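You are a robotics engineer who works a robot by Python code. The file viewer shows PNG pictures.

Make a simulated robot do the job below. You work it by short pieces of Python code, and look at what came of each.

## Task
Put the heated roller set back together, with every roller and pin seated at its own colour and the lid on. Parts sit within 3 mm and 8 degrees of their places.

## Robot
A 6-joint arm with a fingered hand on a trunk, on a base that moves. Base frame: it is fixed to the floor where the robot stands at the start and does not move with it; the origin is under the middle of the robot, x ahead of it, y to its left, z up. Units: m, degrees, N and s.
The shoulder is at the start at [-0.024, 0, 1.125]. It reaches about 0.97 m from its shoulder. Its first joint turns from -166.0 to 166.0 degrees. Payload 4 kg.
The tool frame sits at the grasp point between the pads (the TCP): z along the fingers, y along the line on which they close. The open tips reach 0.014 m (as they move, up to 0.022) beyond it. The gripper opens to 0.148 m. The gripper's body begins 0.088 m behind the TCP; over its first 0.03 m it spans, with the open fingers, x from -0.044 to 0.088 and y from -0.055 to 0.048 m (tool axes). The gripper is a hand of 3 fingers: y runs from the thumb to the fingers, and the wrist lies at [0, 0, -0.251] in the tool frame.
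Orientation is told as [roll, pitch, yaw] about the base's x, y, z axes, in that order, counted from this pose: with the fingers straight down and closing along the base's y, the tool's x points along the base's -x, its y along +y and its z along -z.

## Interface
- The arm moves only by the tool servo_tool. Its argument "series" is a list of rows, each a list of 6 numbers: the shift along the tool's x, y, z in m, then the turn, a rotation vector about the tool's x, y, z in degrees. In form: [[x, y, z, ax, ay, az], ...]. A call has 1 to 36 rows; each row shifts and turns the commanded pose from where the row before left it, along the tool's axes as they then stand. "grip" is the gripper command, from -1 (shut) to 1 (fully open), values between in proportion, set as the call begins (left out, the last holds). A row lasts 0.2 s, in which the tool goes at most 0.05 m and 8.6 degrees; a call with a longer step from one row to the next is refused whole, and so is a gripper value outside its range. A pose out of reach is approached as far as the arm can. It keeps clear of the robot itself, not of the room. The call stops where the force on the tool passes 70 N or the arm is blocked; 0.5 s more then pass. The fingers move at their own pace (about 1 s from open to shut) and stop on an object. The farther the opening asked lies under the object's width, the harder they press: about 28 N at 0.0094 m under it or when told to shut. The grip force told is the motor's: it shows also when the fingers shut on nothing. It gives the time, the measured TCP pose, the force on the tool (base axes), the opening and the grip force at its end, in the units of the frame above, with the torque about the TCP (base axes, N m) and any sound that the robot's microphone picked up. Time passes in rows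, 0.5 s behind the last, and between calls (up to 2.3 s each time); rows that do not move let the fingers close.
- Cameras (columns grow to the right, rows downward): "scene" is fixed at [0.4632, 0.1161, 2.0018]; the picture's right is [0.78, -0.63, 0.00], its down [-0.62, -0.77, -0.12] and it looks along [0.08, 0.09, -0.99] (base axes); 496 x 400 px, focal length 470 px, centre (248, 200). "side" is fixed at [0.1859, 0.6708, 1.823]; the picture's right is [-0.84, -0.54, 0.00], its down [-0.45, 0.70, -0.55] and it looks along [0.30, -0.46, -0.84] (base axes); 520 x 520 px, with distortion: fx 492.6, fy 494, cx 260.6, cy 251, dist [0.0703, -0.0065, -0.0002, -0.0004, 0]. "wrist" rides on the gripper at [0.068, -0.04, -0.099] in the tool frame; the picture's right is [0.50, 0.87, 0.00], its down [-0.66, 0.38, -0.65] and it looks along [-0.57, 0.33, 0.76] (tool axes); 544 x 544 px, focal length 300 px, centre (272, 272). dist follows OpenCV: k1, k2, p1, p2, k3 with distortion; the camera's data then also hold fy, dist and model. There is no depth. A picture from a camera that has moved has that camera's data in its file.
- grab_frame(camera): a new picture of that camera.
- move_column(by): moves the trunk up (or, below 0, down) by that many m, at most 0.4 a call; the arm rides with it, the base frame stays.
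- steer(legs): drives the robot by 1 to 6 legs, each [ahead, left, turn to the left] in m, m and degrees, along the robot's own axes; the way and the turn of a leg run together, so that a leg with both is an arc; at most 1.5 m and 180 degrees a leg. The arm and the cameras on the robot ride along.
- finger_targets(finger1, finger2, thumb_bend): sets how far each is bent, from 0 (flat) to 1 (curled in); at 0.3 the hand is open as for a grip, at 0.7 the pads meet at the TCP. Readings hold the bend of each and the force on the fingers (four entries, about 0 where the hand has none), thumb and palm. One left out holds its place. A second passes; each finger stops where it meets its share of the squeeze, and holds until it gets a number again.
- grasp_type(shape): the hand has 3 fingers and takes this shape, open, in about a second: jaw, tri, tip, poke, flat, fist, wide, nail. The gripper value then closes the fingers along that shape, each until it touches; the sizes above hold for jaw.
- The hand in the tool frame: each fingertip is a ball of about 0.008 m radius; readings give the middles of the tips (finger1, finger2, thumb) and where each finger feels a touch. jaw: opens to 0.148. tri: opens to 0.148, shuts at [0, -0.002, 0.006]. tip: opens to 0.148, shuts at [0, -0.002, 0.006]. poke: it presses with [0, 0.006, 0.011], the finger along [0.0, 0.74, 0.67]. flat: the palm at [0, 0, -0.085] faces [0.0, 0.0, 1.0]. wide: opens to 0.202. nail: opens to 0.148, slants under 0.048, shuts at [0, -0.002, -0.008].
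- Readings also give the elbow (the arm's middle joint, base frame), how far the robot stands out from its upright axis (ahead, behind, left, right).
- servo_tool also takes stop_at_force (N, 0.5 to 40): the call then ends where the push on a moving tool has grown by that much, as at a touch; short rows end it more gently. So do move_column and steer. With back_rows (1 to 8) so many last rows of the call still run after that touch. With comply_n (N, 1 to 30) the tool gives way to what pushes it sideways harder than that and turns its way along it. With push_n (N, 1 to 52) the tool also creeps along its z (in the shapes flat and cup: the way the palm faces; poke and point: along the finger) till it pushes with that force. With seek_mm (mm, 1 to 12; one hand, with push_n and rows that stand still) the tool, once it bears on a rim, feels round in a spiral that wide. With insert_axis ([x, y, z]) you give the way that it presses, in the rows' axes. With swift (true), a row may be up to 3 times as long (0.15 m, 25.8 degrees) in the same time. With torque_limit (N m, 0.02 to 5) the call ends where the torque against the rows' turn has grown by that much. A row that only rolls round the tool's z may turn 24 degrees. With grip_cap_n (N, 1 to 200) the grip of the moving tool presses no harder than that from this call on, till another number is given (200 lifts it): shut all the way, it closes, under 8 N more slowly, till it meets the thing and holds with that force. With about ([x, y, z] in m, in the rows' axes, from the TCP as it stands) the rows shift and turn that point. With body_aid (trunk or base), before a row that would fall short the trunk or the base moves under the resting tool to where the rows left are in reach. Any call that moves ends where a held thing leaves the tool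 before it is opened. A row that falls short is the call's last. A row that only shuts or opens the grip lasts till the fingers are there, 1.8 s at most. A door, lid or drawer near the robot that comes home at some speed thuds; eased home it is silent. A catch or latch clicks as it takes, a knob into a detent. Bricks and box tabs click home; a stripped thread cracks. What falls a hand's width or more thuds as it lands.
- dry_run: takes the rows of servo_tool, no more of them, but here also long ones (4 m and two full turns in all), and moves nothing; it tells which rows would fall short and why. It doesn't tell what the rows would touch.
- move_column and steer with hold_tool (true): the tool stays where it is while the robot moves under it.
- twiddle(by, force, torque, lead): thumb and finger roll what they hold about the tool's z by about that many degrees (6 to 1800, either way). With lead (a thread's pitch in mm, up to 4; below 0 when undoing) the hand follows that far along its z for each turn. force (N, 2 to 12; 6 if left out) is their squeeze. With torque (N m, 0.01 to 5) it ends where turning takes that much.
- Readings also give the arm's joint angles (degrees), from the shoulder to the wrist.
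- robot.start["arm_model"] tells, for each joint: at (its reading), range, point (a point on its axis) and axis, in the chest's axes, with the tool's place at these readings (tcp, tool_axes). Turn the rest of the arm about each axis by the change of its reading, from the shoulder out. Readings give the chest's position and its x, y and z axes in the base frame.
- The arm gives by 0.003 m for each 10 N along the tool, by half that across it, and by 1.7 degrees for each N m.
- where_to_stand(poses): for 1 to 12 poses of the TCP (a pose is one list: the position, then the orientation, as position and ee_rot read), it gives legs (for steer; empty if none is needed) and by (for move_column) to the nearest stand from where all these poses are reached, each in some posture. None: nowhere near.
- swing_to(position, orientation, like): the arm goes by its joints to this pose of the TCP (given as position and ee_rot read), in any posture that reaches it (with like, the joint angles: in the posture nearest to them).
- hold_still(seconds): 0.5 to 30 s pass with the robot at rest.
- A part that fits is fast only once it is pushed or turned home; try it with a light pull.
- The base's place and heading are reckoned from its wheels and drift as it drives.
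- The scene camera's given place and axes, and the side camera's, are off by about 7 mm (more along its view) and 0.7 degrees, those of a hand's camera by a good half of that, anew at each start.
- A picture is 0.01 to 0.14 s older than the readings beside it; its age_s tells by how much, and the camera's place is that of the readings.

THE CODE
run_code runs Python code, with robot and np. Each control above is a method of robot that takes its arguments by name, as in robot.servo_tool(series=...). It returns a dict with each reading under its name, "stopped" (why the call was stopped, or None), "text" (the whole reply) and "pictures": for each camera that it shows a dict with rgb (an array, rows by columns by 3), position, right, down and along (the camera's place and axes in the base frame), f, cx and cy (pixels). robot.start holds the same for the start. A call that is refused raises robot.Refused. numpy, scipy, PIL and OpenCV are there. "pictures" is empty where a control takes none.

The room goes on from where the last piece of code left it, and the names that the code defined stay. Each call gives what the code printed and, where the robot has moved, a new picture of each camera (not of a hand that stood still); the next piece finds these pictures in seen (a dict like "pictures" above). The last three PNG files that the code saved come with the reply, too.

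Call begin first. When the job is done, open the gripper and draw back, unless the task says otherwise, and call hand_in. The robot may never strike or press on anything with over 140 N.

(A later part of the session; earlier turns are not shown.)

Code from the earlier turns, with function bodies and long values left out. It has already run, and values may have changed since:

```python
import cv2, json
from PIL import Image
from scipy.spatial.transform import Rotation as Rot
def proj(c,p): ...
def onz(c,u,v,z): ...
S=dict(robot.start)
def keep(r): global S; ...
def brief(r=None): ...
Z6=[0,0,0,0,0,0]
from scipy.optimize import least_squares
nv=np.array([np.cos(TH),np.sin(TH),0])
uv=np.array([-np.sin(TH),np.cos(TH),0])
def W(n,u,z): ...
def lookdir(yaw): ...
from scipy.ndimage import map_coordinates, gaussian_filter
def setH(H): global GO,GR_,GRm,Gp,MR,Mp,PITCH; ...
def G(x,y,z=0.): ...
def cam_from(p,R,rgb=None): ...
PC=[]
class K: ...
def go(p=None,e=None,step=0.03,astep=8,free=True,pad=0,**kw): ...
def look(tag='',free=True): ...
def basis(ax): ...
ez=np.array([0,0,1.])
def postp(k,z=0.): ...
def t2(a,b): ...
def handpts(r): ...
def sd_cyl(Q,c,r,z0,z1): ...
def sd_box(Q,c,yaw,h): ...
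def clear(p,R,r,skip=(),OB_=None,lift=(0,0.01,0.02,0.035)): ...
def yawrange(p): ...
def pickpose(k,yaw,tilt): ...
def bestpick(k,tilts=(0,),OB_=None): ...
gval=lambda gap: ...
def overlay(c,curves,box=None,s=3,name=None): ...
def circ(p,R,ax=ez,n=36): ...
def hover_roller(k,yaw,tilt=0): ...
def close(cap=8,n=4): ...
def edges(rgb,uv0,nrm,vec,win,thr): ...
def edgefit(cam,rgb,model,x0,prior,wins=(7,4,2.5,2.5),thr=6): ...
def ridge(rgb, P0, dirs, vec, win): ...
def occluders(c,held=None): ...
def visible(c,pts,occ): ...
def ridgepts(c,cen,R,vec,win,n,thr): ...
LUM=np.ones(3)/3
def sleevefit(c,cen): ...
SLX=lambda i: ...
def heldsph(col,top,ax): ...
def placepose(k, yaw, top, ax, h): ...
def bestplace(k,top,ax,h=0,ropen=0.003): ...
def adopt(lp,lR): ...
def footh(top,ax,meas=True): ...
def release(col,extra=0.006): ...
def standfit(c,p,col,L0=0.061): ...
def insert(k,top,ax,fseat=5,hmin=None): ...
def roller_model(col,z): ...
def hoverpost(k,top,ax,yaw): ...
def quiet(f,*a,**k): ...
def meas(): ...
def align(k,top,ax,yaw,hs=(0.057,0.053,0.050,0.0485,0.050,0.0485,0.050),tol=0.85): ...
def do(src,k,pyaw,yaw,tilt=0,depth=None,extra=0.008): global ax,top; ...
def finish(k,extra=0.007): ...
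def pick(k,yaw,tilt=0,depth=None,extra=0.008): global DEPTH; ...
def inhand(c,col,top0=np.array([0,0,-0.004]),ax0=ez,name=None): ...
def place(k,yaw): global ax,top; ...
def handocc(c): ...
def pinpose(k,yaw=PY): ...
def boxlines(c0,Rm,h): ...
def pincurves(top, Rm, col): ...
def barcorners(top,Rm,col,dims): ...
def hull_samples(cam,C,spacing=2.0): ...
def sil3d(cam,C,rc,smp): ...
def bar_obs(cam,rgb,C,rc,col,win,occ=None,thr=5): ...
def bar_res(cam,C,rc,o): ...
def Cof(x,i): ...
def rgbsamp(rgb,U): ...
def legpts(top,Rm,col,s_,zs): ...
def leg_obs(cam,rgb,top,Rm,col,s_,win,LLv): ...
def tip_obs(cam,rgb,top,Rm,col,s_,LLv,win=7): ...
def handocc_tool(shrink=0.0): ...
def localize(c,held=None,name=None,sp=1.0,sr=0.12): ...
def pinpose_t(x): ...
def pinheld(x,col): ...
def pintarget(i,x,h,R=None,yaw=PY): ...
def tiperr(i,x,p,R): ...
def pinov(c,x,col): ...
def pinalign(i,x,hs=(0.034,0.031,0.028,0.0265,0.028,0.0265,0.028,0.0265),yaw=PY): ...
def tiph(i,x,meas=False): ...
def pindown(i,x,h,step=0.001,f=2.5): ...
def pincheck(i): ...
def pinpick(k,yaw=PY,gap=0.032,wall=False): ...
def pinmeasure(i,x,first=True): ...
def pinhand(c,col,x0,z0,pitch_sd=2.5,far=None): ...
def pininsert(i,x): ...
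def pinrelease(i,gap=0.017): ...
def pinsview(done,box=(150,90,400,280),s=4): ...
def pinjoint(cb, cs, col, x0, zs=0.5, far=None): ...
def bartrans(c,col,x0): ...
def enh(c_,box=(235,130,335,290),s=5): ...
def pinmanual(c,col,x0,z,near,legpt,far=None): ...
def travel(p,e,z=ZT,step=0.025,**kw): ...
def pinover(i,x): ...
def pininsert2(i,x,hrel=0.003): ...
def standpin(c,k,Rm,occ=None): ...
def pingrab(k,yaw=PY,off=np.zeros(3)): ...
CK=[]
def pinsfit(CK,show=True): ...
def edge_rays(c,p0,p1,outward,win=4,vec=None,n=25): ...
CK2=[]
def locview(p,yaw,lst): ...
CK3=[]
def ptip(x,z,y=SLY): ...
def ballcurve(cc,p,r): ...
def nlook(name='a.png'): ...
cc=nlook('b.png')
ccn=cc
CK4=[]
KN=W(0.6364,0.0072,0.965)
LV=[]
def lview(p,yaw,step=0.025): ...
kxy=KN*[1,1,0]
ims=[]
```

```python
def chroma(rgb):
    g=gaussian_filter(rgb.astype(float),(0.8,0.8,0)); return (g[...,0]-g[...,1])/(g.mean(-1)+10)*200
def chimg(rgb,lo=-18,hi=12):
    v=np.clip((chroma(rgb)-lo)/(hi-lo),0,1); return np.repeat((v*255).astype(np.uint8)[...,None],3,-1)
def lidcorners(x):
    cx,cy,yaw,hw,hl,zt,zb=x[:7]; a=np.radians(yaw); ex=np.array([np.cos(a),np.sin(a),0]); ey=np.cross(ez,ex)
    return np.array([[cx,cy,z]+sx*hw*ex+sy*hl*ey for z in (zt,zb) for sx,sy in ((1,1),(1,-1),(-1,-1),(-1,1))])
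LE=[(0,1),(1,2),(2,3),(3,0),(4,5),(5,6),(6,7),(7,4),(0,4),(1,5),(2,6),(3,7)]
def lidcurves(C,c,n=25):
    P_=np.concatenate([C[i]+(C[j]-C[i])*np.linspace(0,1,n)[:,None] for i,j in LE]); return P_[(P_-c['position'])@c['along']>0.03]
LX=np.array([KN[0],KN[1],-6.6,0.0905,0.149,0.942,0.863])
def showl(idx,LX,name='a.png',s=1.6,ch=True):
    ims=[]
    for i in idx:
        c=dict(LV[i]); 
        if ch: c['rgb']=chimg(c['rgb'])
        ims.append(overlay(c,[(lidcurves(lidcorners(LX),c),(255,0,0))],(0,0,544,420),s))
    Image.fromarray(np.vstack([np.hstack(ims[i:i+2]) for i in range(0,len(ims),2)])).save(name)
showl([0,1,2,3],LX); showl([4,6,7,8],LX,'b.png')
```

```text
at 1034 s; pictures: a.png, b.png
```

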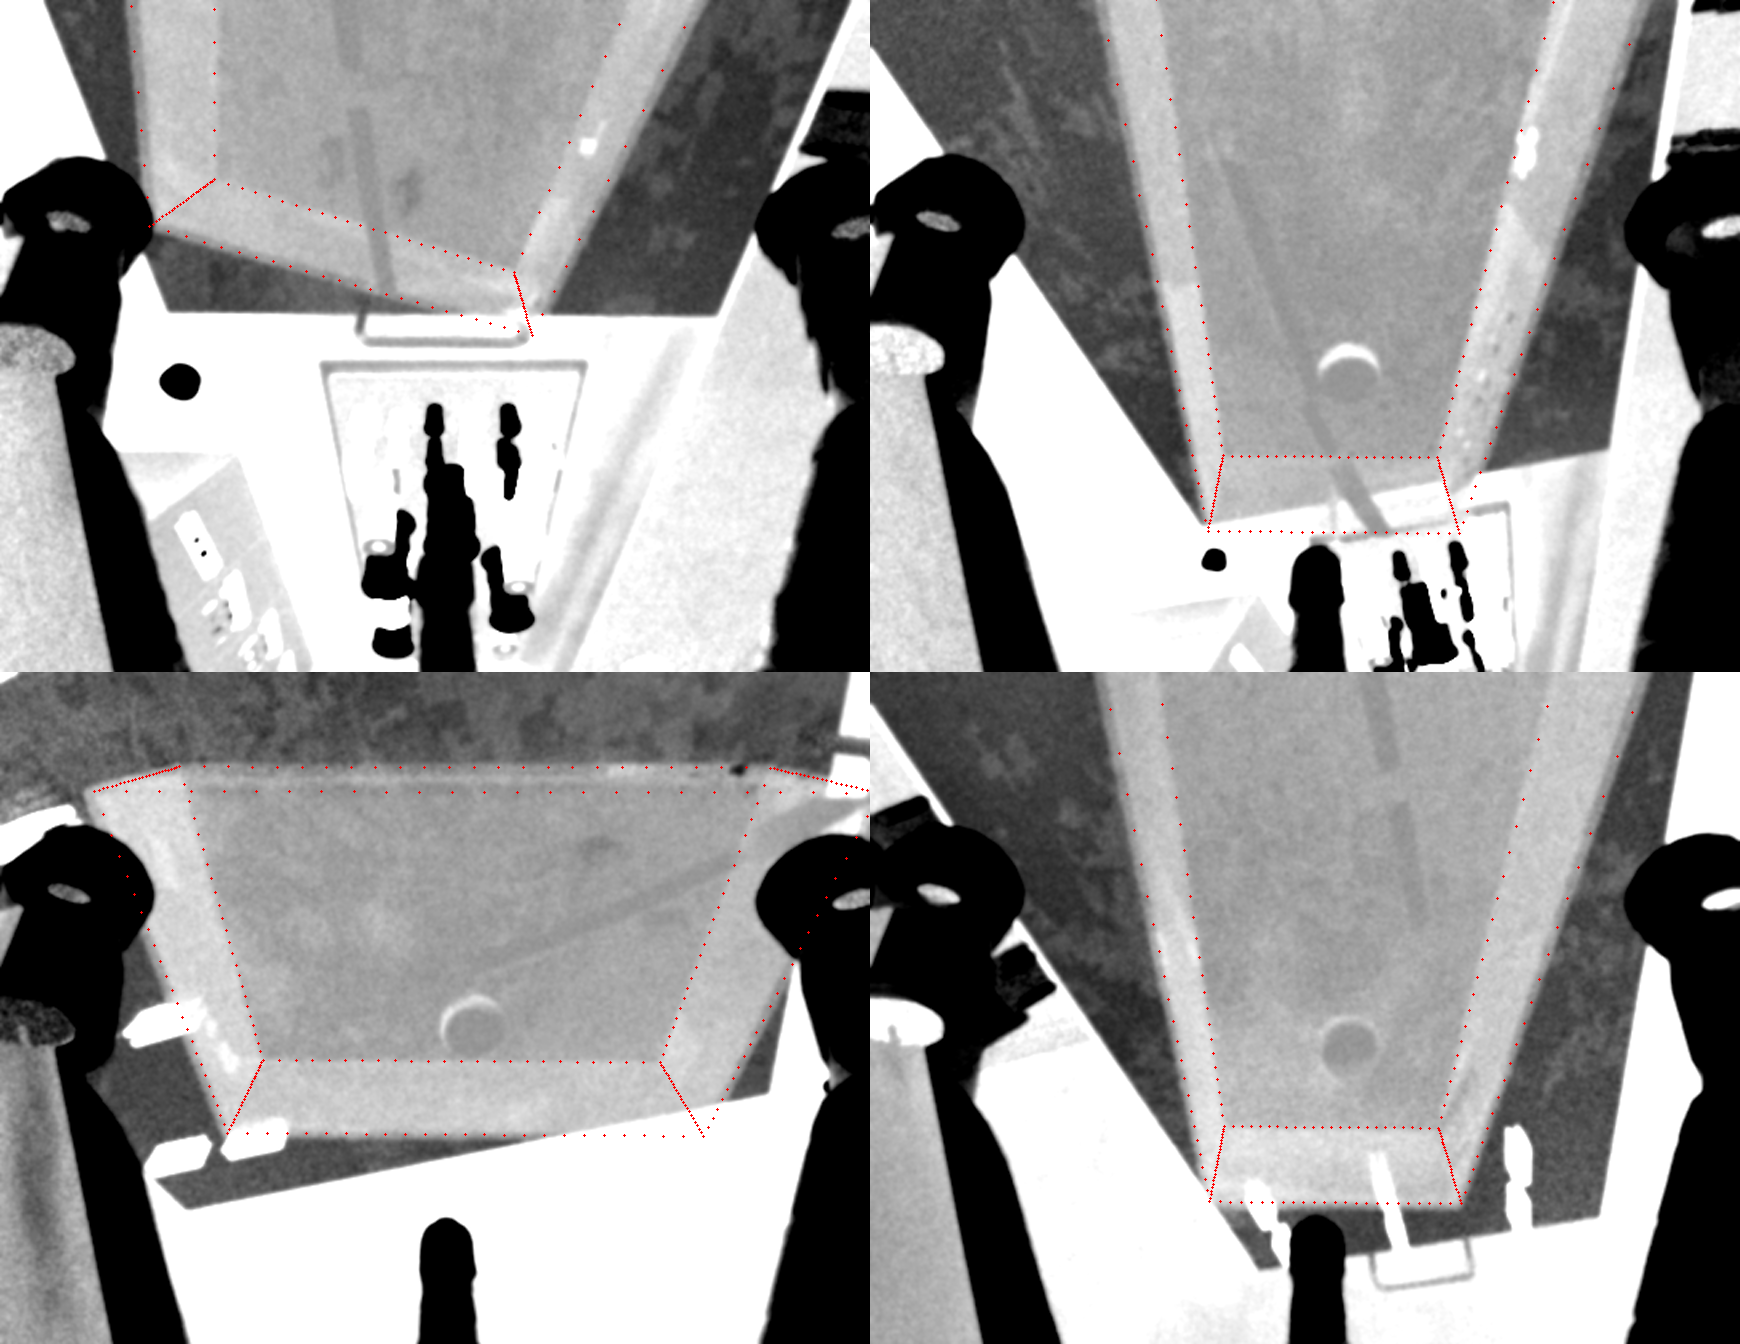

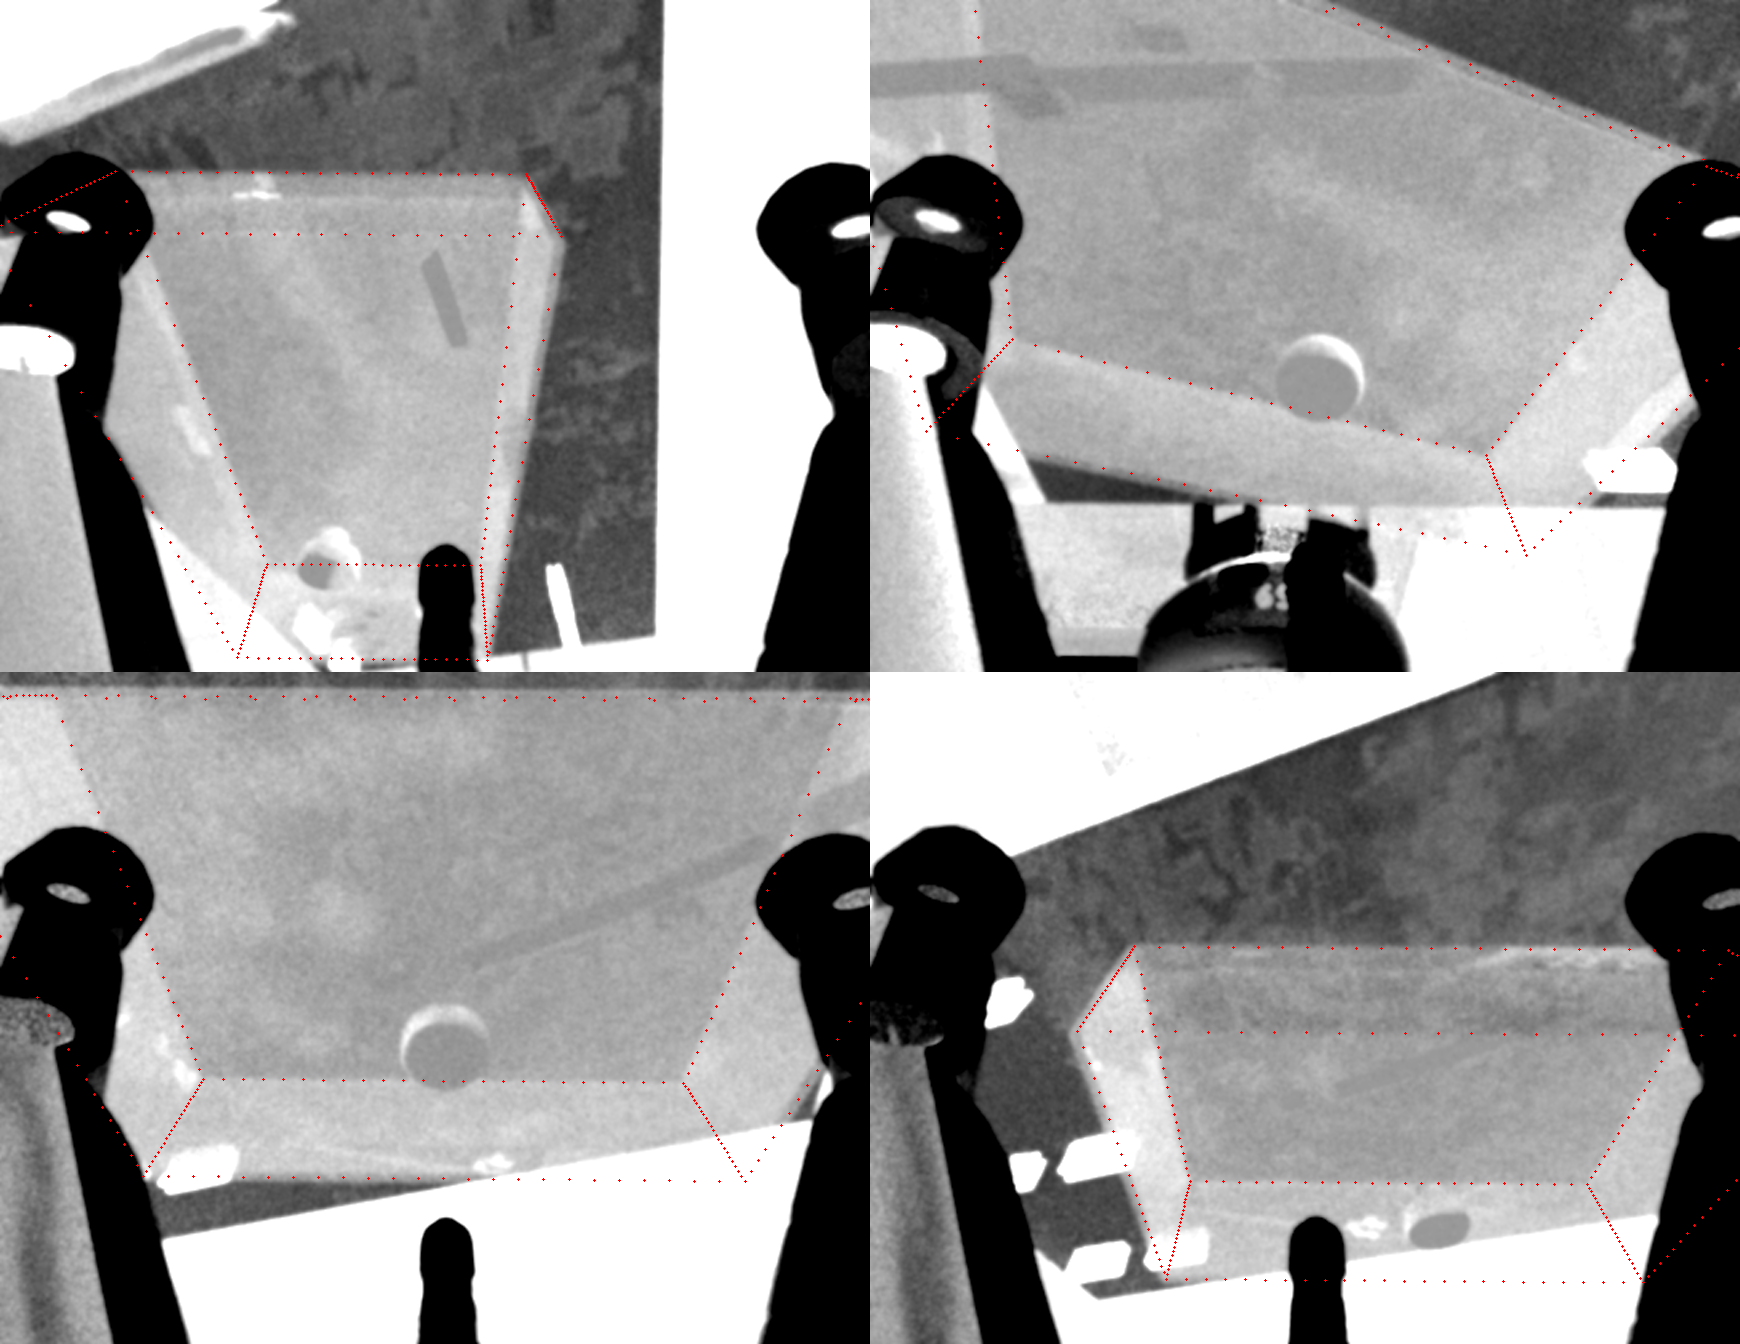

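```python
FACES={'t':(0,1,2,3),'b':(4,5,6,7),0:(0,1,5,4),1:(1,2,6,5),2:(2,3,7,6),3:(3,0,4,7)}
def lid_edges(C,Ci,c):
    cen=C.mean(0); fr={}
    for k,f in FACES.items():
        m=C[list(f)].mean(0); n=(m-cen)/np.linalg.norm(m-cen); fr[k]=(c['position']-m)@n
    out=[]
    for (i,j) in LE:
        fs=[k for k,f in FACES.items() if i in f and j in f]
        if fr[fs[0]]*fr[fs[1]]<0: out.append(('o',i,j))
    for k in range(4):
        if fr[k]<-0.03: out.append(('i',4+k,4+(k+1)%4))
    return out
def lidCs(x):
    xi=x.copy(); xi[3]-=x[7]; xi[4]-=x[7]; return lidcorners(x),lidcorners(xi)
def edge1(img,ua,nr,win,thr):
    ts=np.arange(-win,win+1e-6,0.25); U=(ua[:,None]+ts[None,:,None]*nr[:,None]).reshape(-1,2)
    tg=np.repeat(np.stack([-nr[:,1],nr[:,0]],-1),len(ts),0)
    v=np.mean([map_coordinates(img,[(U+k*tg)[:,1]-.5,(U+k*tg)[:,0]-.5],order=1,mode='nearest') for k in (-2,-1,0,1,2)],0).reshape(len(ua),-1)
    g=-gaussian_filter(v,(0,3),order=(0,1),mode='nearest')*4; i=g.argmax(1); pk=g.max(1)
    ok=(pk>thr)&(i>1)&(i<len(ts)-2)
    w=np.clip(g-0.5*pk[:,None],0,None)*(np.abs(np.arange(len(ts))[None]-i[:,None])<=10); t=(w*ts).sum(1)/(w.sum(1)+1e-9)
    return t,ok,v[:,0],v[:,-1]
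def lid_obs(c,x,win):
    C,Ci=lidCs(x); ch=c.setdefault('ch',chroma(c['rgb'])); O=[]
    for kind,i,j in lid_edges(C,Ci,c):
        CC=C if kind=='o' else Ci; s=np.linspace(0.04,0.96,40 if abs(i-j)!=4 else 10); A=CC[i]+(CC[j]-CC[i])*s[:,None]
        m=(A-c['position'])@c['along']>0.05
        if m.sum()<2: continue
        A,s=A[m],s[m]; ua=proj(c,A); tg=proj(c,A+(CC[j]-CC[i])*0.001)-ua; tg/=np.linalg.norm(tg,axis=1)[:,None]; nr=np.stack([tg[:,1],-tg[:,0]],-1)
        inn=(C.mean(0) if kind=='o' else Ci[4:].mean(0)); sg=-np.sign(((proj(c,A+(inn-A)*0.01)-ua)*nr).sum(1)); nr*=sg[:,None]
        if kind=='i': nr=-nr
        t,ok,v0,v1=edge1(ch,ua,nr,win,1.2 if kind=='o' else 0.4)
        ok&=((ua>6)&(ua<538)).all(1)&(v0>-3)&(v0<13)&((v1>-17)&(v1<-4) if kind=='o' else (v1>-4)&(v1<6))
        if ok.sum()>2: O.append((kind,i,j,s[ok],(ua+t[:,None]*nr)[ok],nr[ok]))
    return O
def lid_res(c,x,O):
    C,Ci=lidCs(x); r=[np.zeros(0)]
    for kind,i,j,s,u,nr in O:
        CC=C if kind=='o' else Ci; r.append(((proj(c,CC[i]+(CC[j]-CC[i])*s[:,None])-u)*nr).sum(1))
    return np.concatenate(r)
def adj(c,d):
    cc=cam_from(c['tp']+d[:3]/1000,Rot.from_rotvec(d[3:]/57.3).as_matrix()@c['tR'],c['rgb']); cc['ch']=c.setdefault('ch',chroma(c['rgb'])); return cc
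x=np.r_[LX,0.003]; x[3]=0.0925;x[4]=0.151; D=np.zeros((len(LV),6)); sc8=np.array([1e3,1e3,1,1e3,1e3,1e3,1e3,1e3])
for win in (8,6,5,5):
    OO=[lid_obs(adj(c,d),x,win) for c,d in zip(LV,D)]
    def f(z):
        x=z[:8]/sc8; D=z[8:].reshape(-1,6)
        return np.concatenate([0.4*lid_res(adj(c,d),x,O) for c,d,O in zip(LV,D,OO)]+[np.tile(0.25*(D/[.6,.6,.6,.08,.08,.08]).ravel(),4)])
    s=least_squares(f,np.r_[x*sc8,D.ravel()],loss='soft_l1',f_scale=0.3); x=s.x[:8]/sc8; D=s.x[8:].reshape(-1,6)
    print((x*sc8).round(2),len(s.fun),np.median(np.abs(s.fun)).round(2))
print(D.round(2)); LX=x.copy(); LVa=[adj(c,d) for c,d in zip(LV,D)]
print([[ (k,i,j,len(s_)) for k,i,j,s_,_,_ in O] for O in OO])
```

```text
[624.09 119.74  -6.66  91.47 150.3  944.82 864.43   2.38] 1865 0.12
[624.09 119.76  -6.66  91.46 150.27 944.85 864.36   2.33] 1884 0.12
[624.09 119.75  -6.65  91.47 150.27 944.85 864.39   2.35] 1886 0.12
[624.09 119.75  -6.65  91.46 150.27 944.86 864.39   2.34] 1886 0.12
[[ 0.23 -0.18 -0.22  0.   -0.   -0.01]
 [-0.75 -0.72  0.2  -0.04  0.01 -0.01]
 [-0.08 -0.05 -0.54  0.   -0.02 -0.12]
 [ 0.41  0.2  -0.35 -0.01 -0.02 -0.01]
 [-0.46  0.11  0.36 -0.04  0.02  0.05]
 [ 0.74  0.39  0.11  0.04 -0.03  0.03]
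 [-0.25  0.06 -0.27  0.03 -0.04  0.02]
 [ 0.64 -0.09  0.25  0.01  0.14  0.01]
 [-0.02 -0.04  0.09  0.02 -0.05 -0.05]
 [-0.37  0.15  0.28  0.02  0.03  0.06]]
[[('o', 0, 1, 7), ('o', 2, 3, 16), ('o', 3, 0, 24), ('i', 4, 5, 9), ('i', 6, 7, 17), ('i', 7, 4, 37)], [('o', 0, 1, 36), ('o', 2, 3, 30), ('i', 4, 5, 39), ('i', 6, 7, 37), ('i', 7, 4, 38)], [('o', 0, 1, 18), ('o', 1, 2, 24), ('o', 3, 0, 14), ('o', 6, 7, 34), ('o', 2, 6, 10), ('o', 3, 7, 5), ('i', 4, 5, 40), ('i', 5, 6, 40), ('i', 7, 4, 39)], [('o', 0, 1, 39), ('o', 1, 2, 23), ('o', 2, 3, 33), ('i', 4, 5, 38), ('i', 5, 6, 40), ('i', 6, 7, 39)], [('o', 0, 1, 38), ('o', 7, 4, 38), ('o', 0, 4, 9), ('i', 4, 5, 40), ('i', 5, 6, 13), ('i', 6, 7, 36)], [('o', 0, 1, 31), ('o', 1, 2, 16), ('o', 2, 3, 18), ('i', 4, 5, 34), ('i', 5, 6, 40), ('i', 6, 7, 34)], [('o', 0, 1, 14), ('o', 1, 2, 6), ('o', 2, 3, 13), ('i', 5, 6, 31), ('i', 6, 7, 40), ('i', 7, 4, 19)], [('o', 0, 1, 12), ('o', 2, 3, 29), ('i', 4, 5, 39), ('i', 5, 6, 29), ('i', 7, 4, 29)], [('o', 1, 2, 27), ('o', 6, 7, 28), ('o', 2, 6, 10), ('i', 4, 5, 40), ('i', 5, 6, 40), ('i', 7, 4, 30)], [('o', 0, 1, 20), ('o', 2, 3, 20), ('i', 4, 5, 33), ('i', 6, 7, 30), ('i', 7, 4, 34)]]
at 1034 s; pictures: none, as the robot has not moved
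```

```python
from scipy.spatial import ConvexHull
def knobpts(k):
    cx,cy,zt,R,h,rc=k; a=np.linspace(0,2*np.pi,72,endpoint=False); P_=[]
    for ph in np.linspace(0,np.pi/2,7):
        for z in (zt-rc+rc*np.sin(ph),zt-h+rc-rc*np.sin(ph)):
            P_.append(np.stack([cx+(R-rc+rc*np.cos(ph))*np.cos(a),cy+(R-rc+rc*np.cos(ph))*np.sin(a),0*a+z],-1))
    return np.concatenate(P_)
AN=np.linspace(0,2*np.pi,48,endpoint=False); NR=np.stack([np.cos(AN),np.sin(AN)],-1)
def knob_obs(c,P_,win):
    U=proj(c,P_); i=(U@NR.T).argmax(0); ua=U[i]
    ts=np.arange(-win,win+1e-6,0.25); Q=(ua[:,None]+ts[None,:,None]*NR[:,None]).reshape(-1,2)
    v=np.stack([map_coordinates(c['rgb'][...,k].astype(float),[Q[:,1]-.5,Q[:,0]-.5],order=1,mode='nearest') for k in range(3)],-1).reshape(len(ua),len(ts),3)
    g=np.linalg.norm(gaussian_filter(v,(0,2,0),order=(0,1,0),mode='nearest')*4,axis=-1); j=g.argmax(1); pk=g.max(1); ok=(pk>10)&(j>1)&(j<len(ts)-2)
    w=np.clip(g-0.5*pk[:,None],0,None)*(np.abs(np.arange(len(ts))[None]-j[:,None])<=6); t=(w*ts).sum(1)/(w.sum(1)+1e-9)
    return (ua*NR).sum(1)+t,ok
k=np.array([0.6241,0.1198,0.967,0.015,0.012,0.002])
for win in (5,3,2.5,2):
    OK_=[knob_obs(c,knobpts(k),win) for c in LVa[1:]]
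    s=least_squares(lambda z:np.concatenate([((proj(c,knobpts(z/1000))@NR.T).max(0)-o[0])[o[1]] for c,o in zip(LVa[1:],OK_)]),k*1000,loss='cauchy',f_scale=0.4); k=s.x/1000
    print(s.x.round(2),len(s.fun),np.median(np.abs(s.fun)).round(2))
KB=k.copy(); ims=[]
for c in LVa[1:]:
    u=proj(c,KN-ez*0.008)[0].astype(int); d=np.linalg.norm(KN-c['position']); h=int(0.03/d*300); P_=knobpts(k); i=(proj(c,P_)@NR.T).argmax(0)
    im=overlay(c,[(P_[i],(255,0,0)),(circ(np.array([k[0],k[1],LX[5]]),0.007,n=24),(0,0,255))],(u[0]-h,u[1]-h,u[0]+h,u[1]+h),6)
    ims.append(cv2.resize(im,(420,420),interpolation=cv2.INTER_AREA)[::-1,::-1])
Image.fromarray(np.vstack([np.hstack(ims[i:i+3]) for i in (0,3,6)])).save('a.png')
# deck overlays
def rectc(x0,x1,y0,y1,z,n=40):
    C=[G(x0,y0,z),G(x1,y0,z),G(x1,y1,z),G(x0,y1,z)]; return np.concatenate([C[i]+(C[(i+1)%4]-C[i])*np.linspace(0,1,n)[:,None] for i in range(4)])
def front(c,P_): return P_[(P_-c['position'])@c['along']>0.03]
cv=lambda c:[(front(c,rectc(-0.0865,0.0865,-0.184,0.1065,0,80)),(255,0,0)),(front(c,rectc(-0.0925,0.0925,-0.19,0.1125,-0.01,80)),(0,0,255)),(front(c,rectc(-0.0865,0.0865,-0.184,0.1065,-0.01,80)),(0,160,0))]
Image.fromarray(np.vstack([overlay(CK4[0],cv(CK4[0]),(150,70,460,170),5),overlay(ccn,cv(ccn),(150,190,460,290),5),overlay(CK4[3],cv(CK4[3]),(150,0,460,100),5)])).save('b.png')
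```

```text
[624.27 119.86 970.98  14.66  16.86   5.7 ] 412 0.29
[624.26 119.85 971.14  14.75  17.11   6.01] 414 0.26
[624.26 119.84 971.26  14.77  17.35   6.25] 411 0.25
[624.26 119.85 971.29  14.77  17.44   6.3 ] 408 0.23
at 1034 s; pictures: a.png, b.png
```

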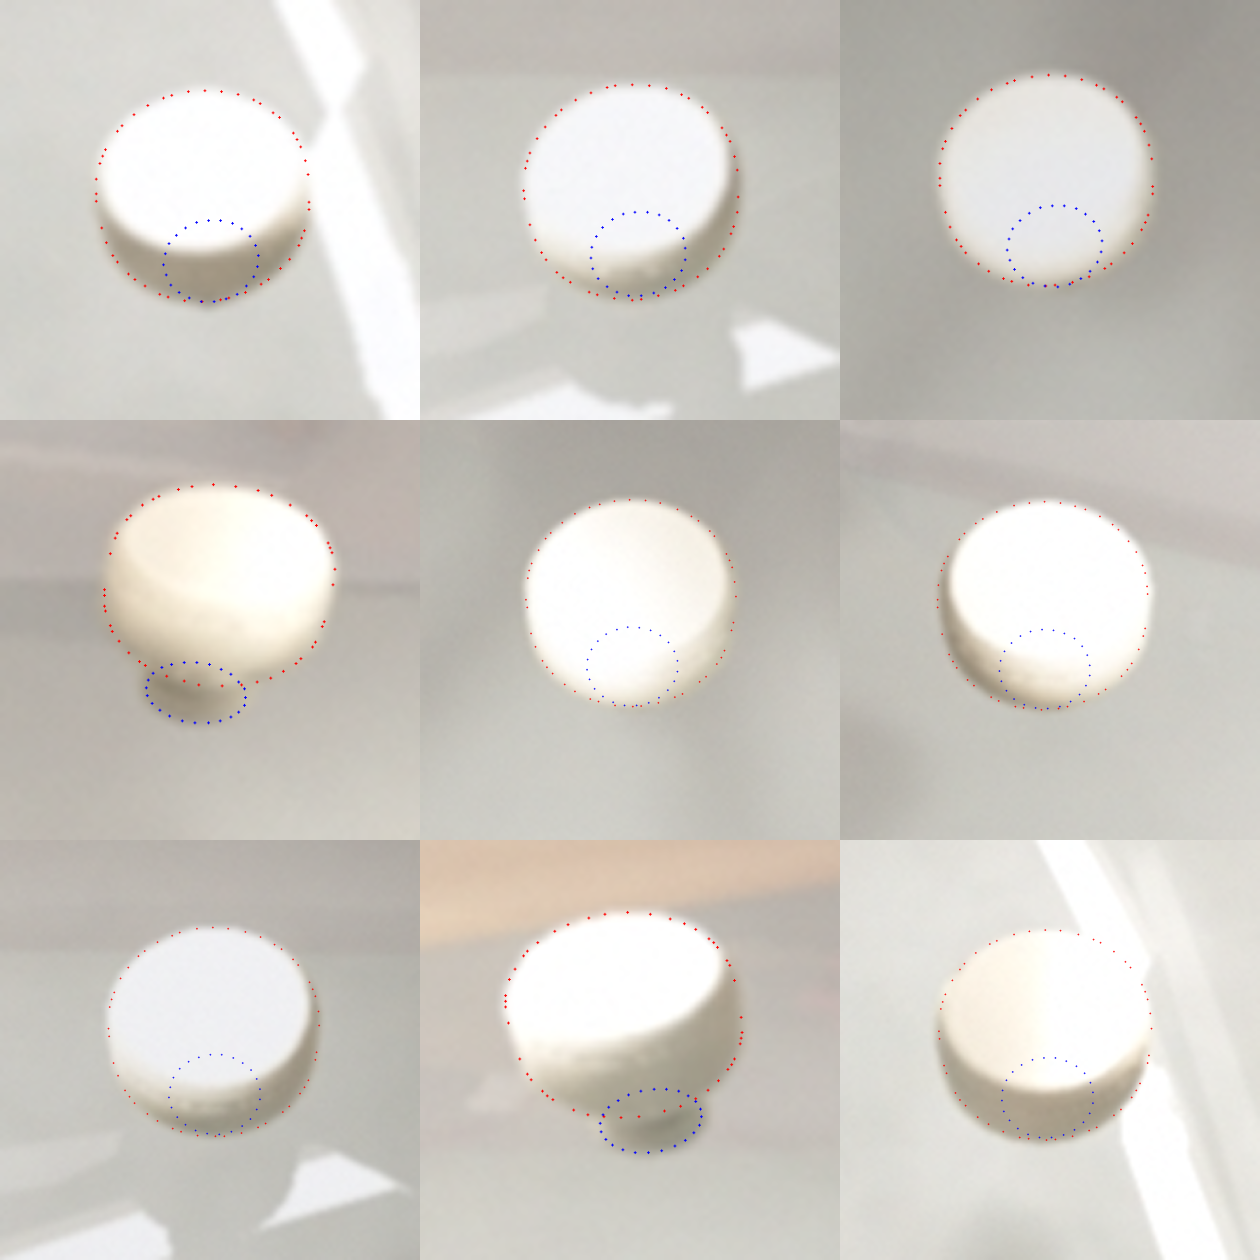

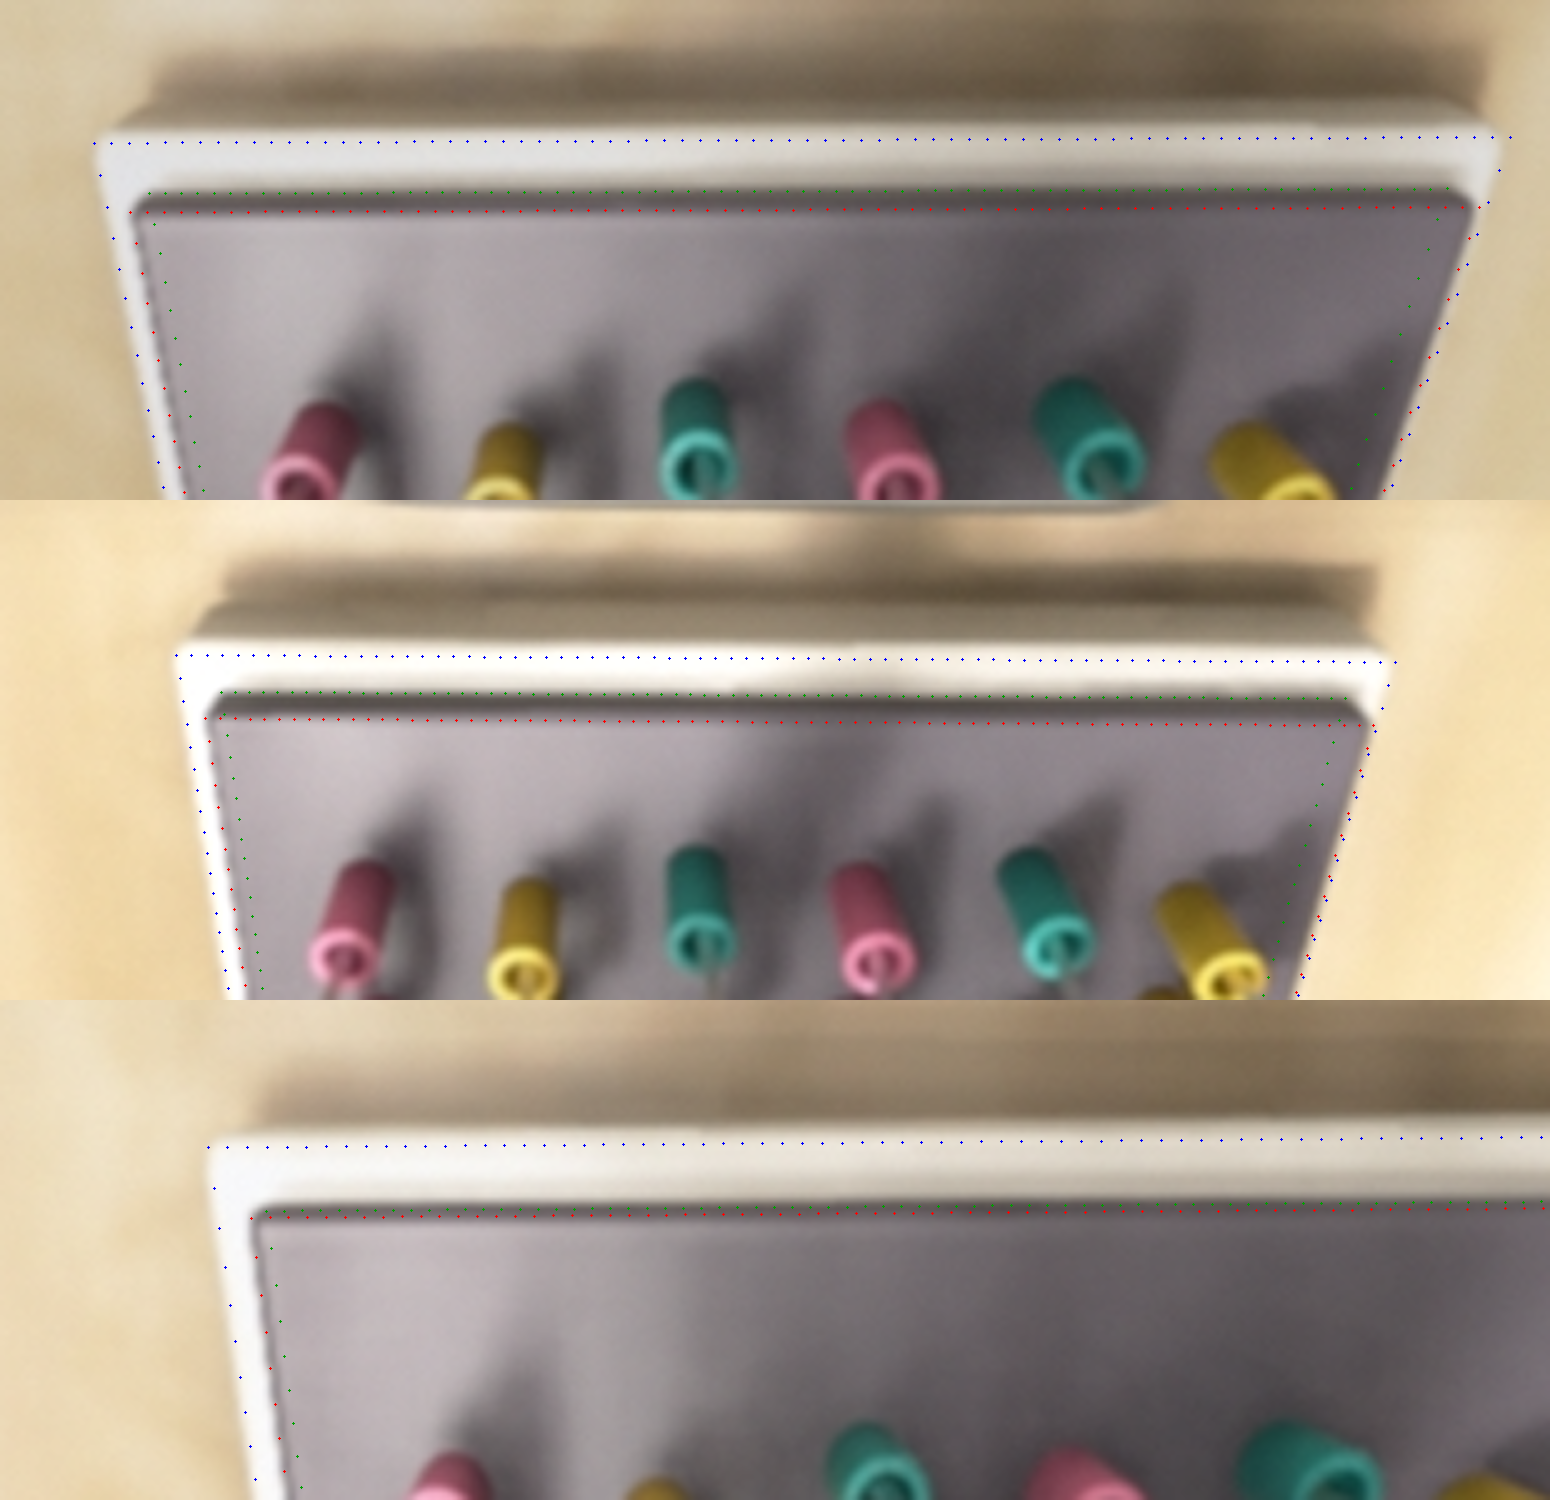

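```python
# deck edges from the early, well-localised views
for nm,p0,p1,o in [('+y',(-0.0865,0.1065),(0.0865,0.1065),(0,1)),('-y',(-0.0865,-0.184),(0.0865,-0.184),(0,-1)),('+x',(0.0865,-0.184),(0.0865,0.1065),(1,0)),('-x',(-0.0865,-0.184),(-0.0865,0.1065),(-1,0))]:
    res=[]
    for c in PC+CK3+CK4:
        P0,P1=G(*p0,0),G(*p1,0); ov=GR_@np.array([*o,0.])
        if (c['position']-P0)@ov>-0.01: continue
        A=P0+(P1-P0)*np.linspace(0.08,0.92,25)[:,None]
        if ((A-c['position'])@c['along']).min()<0.03: continue
        u,ok=edge_rays(c,P0,P1,ov,3,-LUM); ok&=(u[:,1]<330)&(u[:,0]>100)&(u[:,0]<460)&(np.linalg.norm(A-c['position'],axis=1)<0.32)
        if ok.sum()<5: continue
        d=np.array([(onz(c,*q,GO[2])-P0)@ov for q in u[ok]])*1000; res.append((round(float(np.median(d)),2),int(ok.sum())))
    print(nm,res)
kc=np.array([0.6242,0.1198,0]); LY=-126.65
r=go(kc+[0,0,1.01],LY,step=0.02,astep=8,grip=gval(0.056),pad=2); brief(); print([l for l in S['text'].split('\n') if 'fingertips' in l])
r=go(kc+[0,0,0.992],LY,step=0.008,pad=2)
c=look(); P_=knobpts(KB); i=(proj(c,P_)@NR.T).argmax(0)
overlay(c,[(P_[i],(255,0,0)),(lidcurves(lidcorners(LX),c),(0,0,255))],(0,0,544,400),2.5,'a.png')
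```

```text
+y [(0.16, 13), (0.54, 25), (0.63, 18)]
-y [(0.2, 11), (0.19, 14), (-0.47, 12), (-0.58, 14), (-0.39, 11), (0.15, 22)]
+x [(-0.44, 16), (0.28, 16), (0.07, 11), (0.04, 11), (0.21, 15), (0.09, 14), (-0.39, 13), (0.51, 20), (-0.0, 16), (0.04, 8), (0.25, 17), (0.24, 16), (-0.14, 9), (0.29, 10), (0.42, 20), (0.2, 8)]
-x [(0.5, 16), (-0.03, 14), (0.93, 15), (1.0, 18), (-0.17, 16), (-0.02, 11), (0.05, 14), (1.14, 16), (0.15, 15), (-0.37, 6), (-0.12, 14), (0.37, 19), (-0.4, 13), (-0.34, 13), (-0.0, 16), (0.1, 19), (-0.44, 6), (-0.43, 7)]
t 1039.2 p [0.6241, 0.1195, 1.0091] e [-0.2, -0.3, -126.7] F [-0.3, -0.6, 0.0] T [-0.02, -0.02, -0.01] gap 0.0563 gf 0.1 stop None
['fingertips: [[0.0311, 0.018, 0.0069], [-0.031, 0.0174, 0.0065], [0.0001, -0.0361, 0.0053]]']
at 1041 s; pictures: scene, wrist, side, a.png
```

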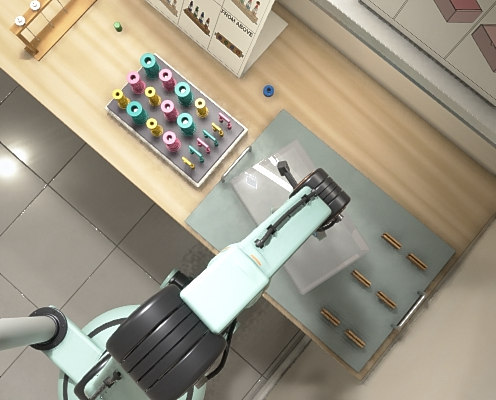

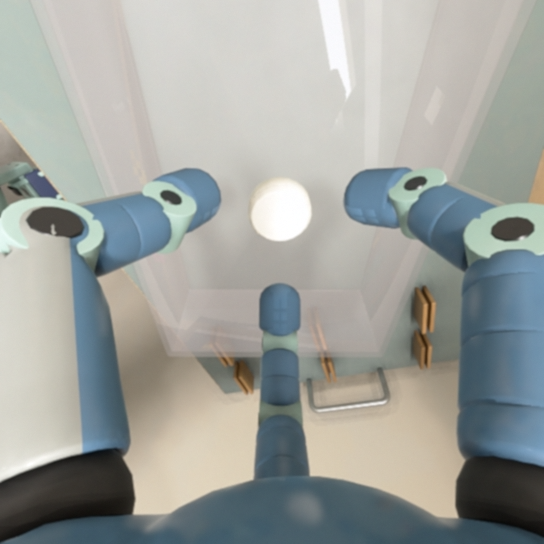

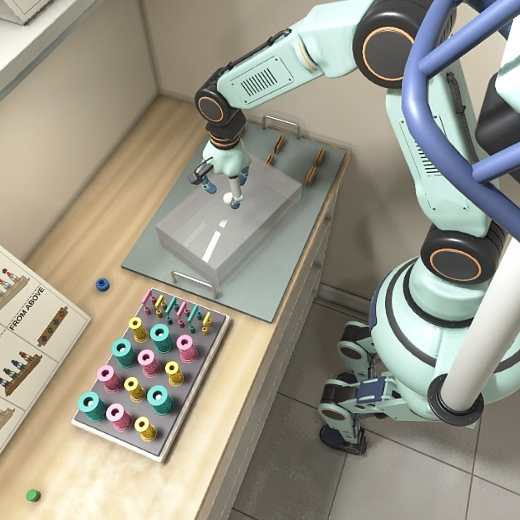

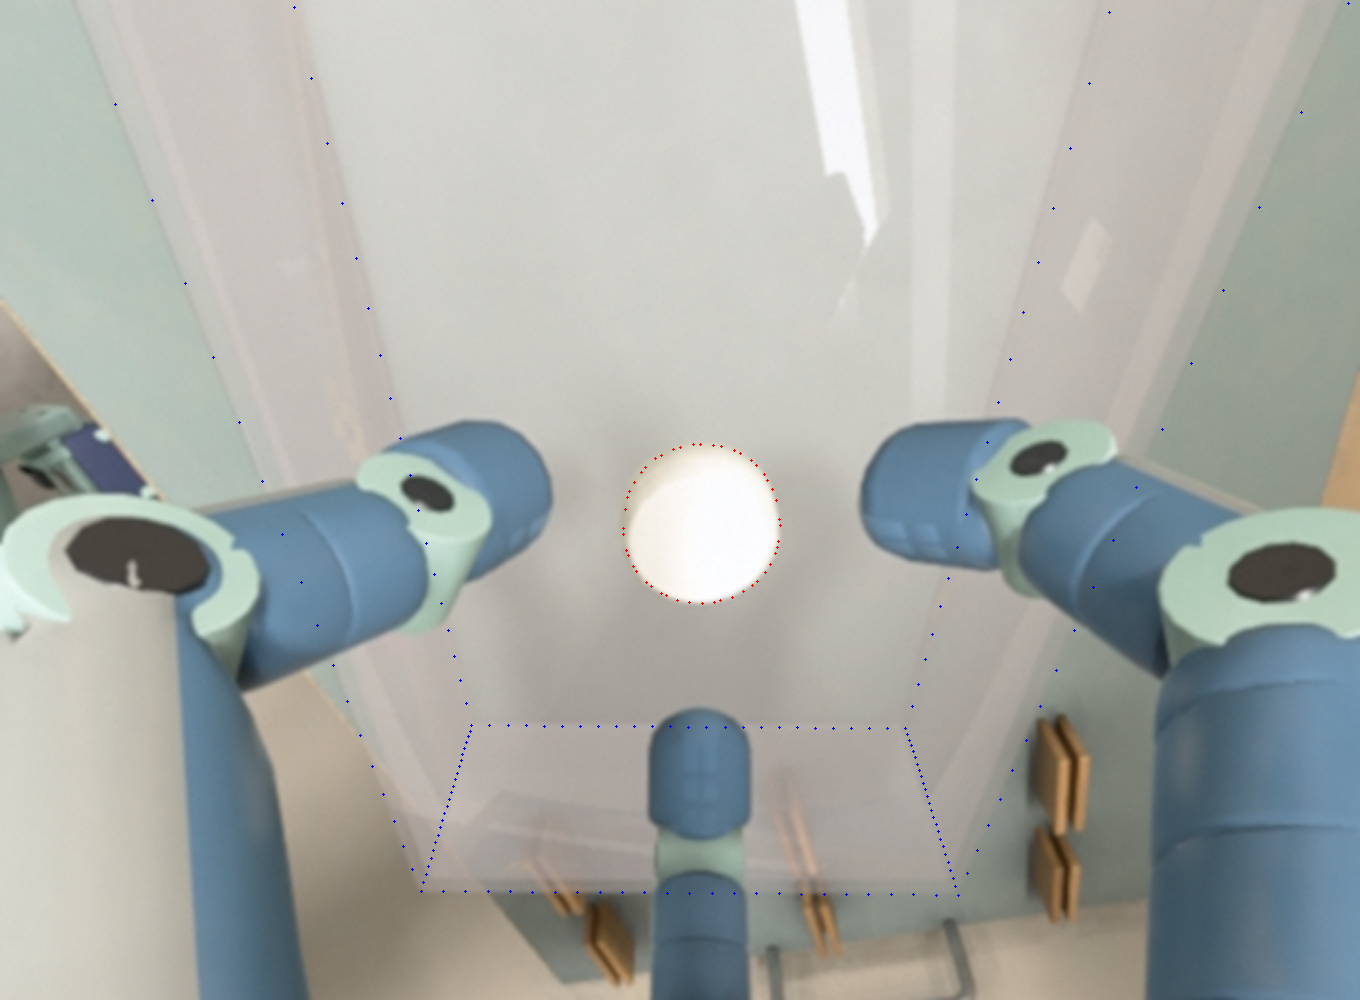

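```python
r=go(kc+[0,0,0.9625],LY,step=0.005,pad=2,stop_at_force=4); brief()
L0=look(); F0=keep(robot.hold_still(seconds=1.5))['wrist_force']; print('F0',F0,S['torque'])
r=keep(robot.servo_tool(series=[Z6]*3,grip=gval(0.038))); 
r=close(cap=14,n=8); brief(); print([l for l in S['text'].split('\n') if 'finger' in l or 'touch' in l])
L1=look(); c=L1
P_=knobpts(KB); i=(proj(c,P_)@NR.T).argmax(0)
overlay(c,[(P_[i],(255,0,0)),(lidcurves(lidcorners(LX),c),(0,0,255))],(0,0,544,420),2.5,'a.png')
```

```text
t 1043.4 p [0.6229, 0.1196, 0.961] e [0.2, 0.1, -126.6] F [0.1, -0.2, 0.4] T [-0.04, -0.03, 0.02] gap 0.0563 gf 0.0 stop None
F0 [-0.4, -0.9, 0.1] [-0.01, 0.01, 0.01]
t 1049.7 p [0.6232, 0.1195, 0.9615] e [0.2, 0.1, -126.6] F [0.4, -0.2, 0.5] T [-0.03, 0.01, 0.05] gap 0.0244 gf 13.9 stop None
['finger_gap: 0.0244', 'finger forces: [11.3, 10.8, 0.0, 0.0, 11.0, 0.0]', 'fingertips: [[0.016, 0.0096, 0.0049], [-0.0168, 0.0102, 0.0056], [0.0002, -0.0194, 0.0066]]', 'touch: [[0.0123, 0.0068, 0.0016], [-0.0125, 0.0082, 0.0018], [-0.0003, -0.0145, 0.0023]]']
at 1050 s; pictures: scene, wrist, side, a.png
```

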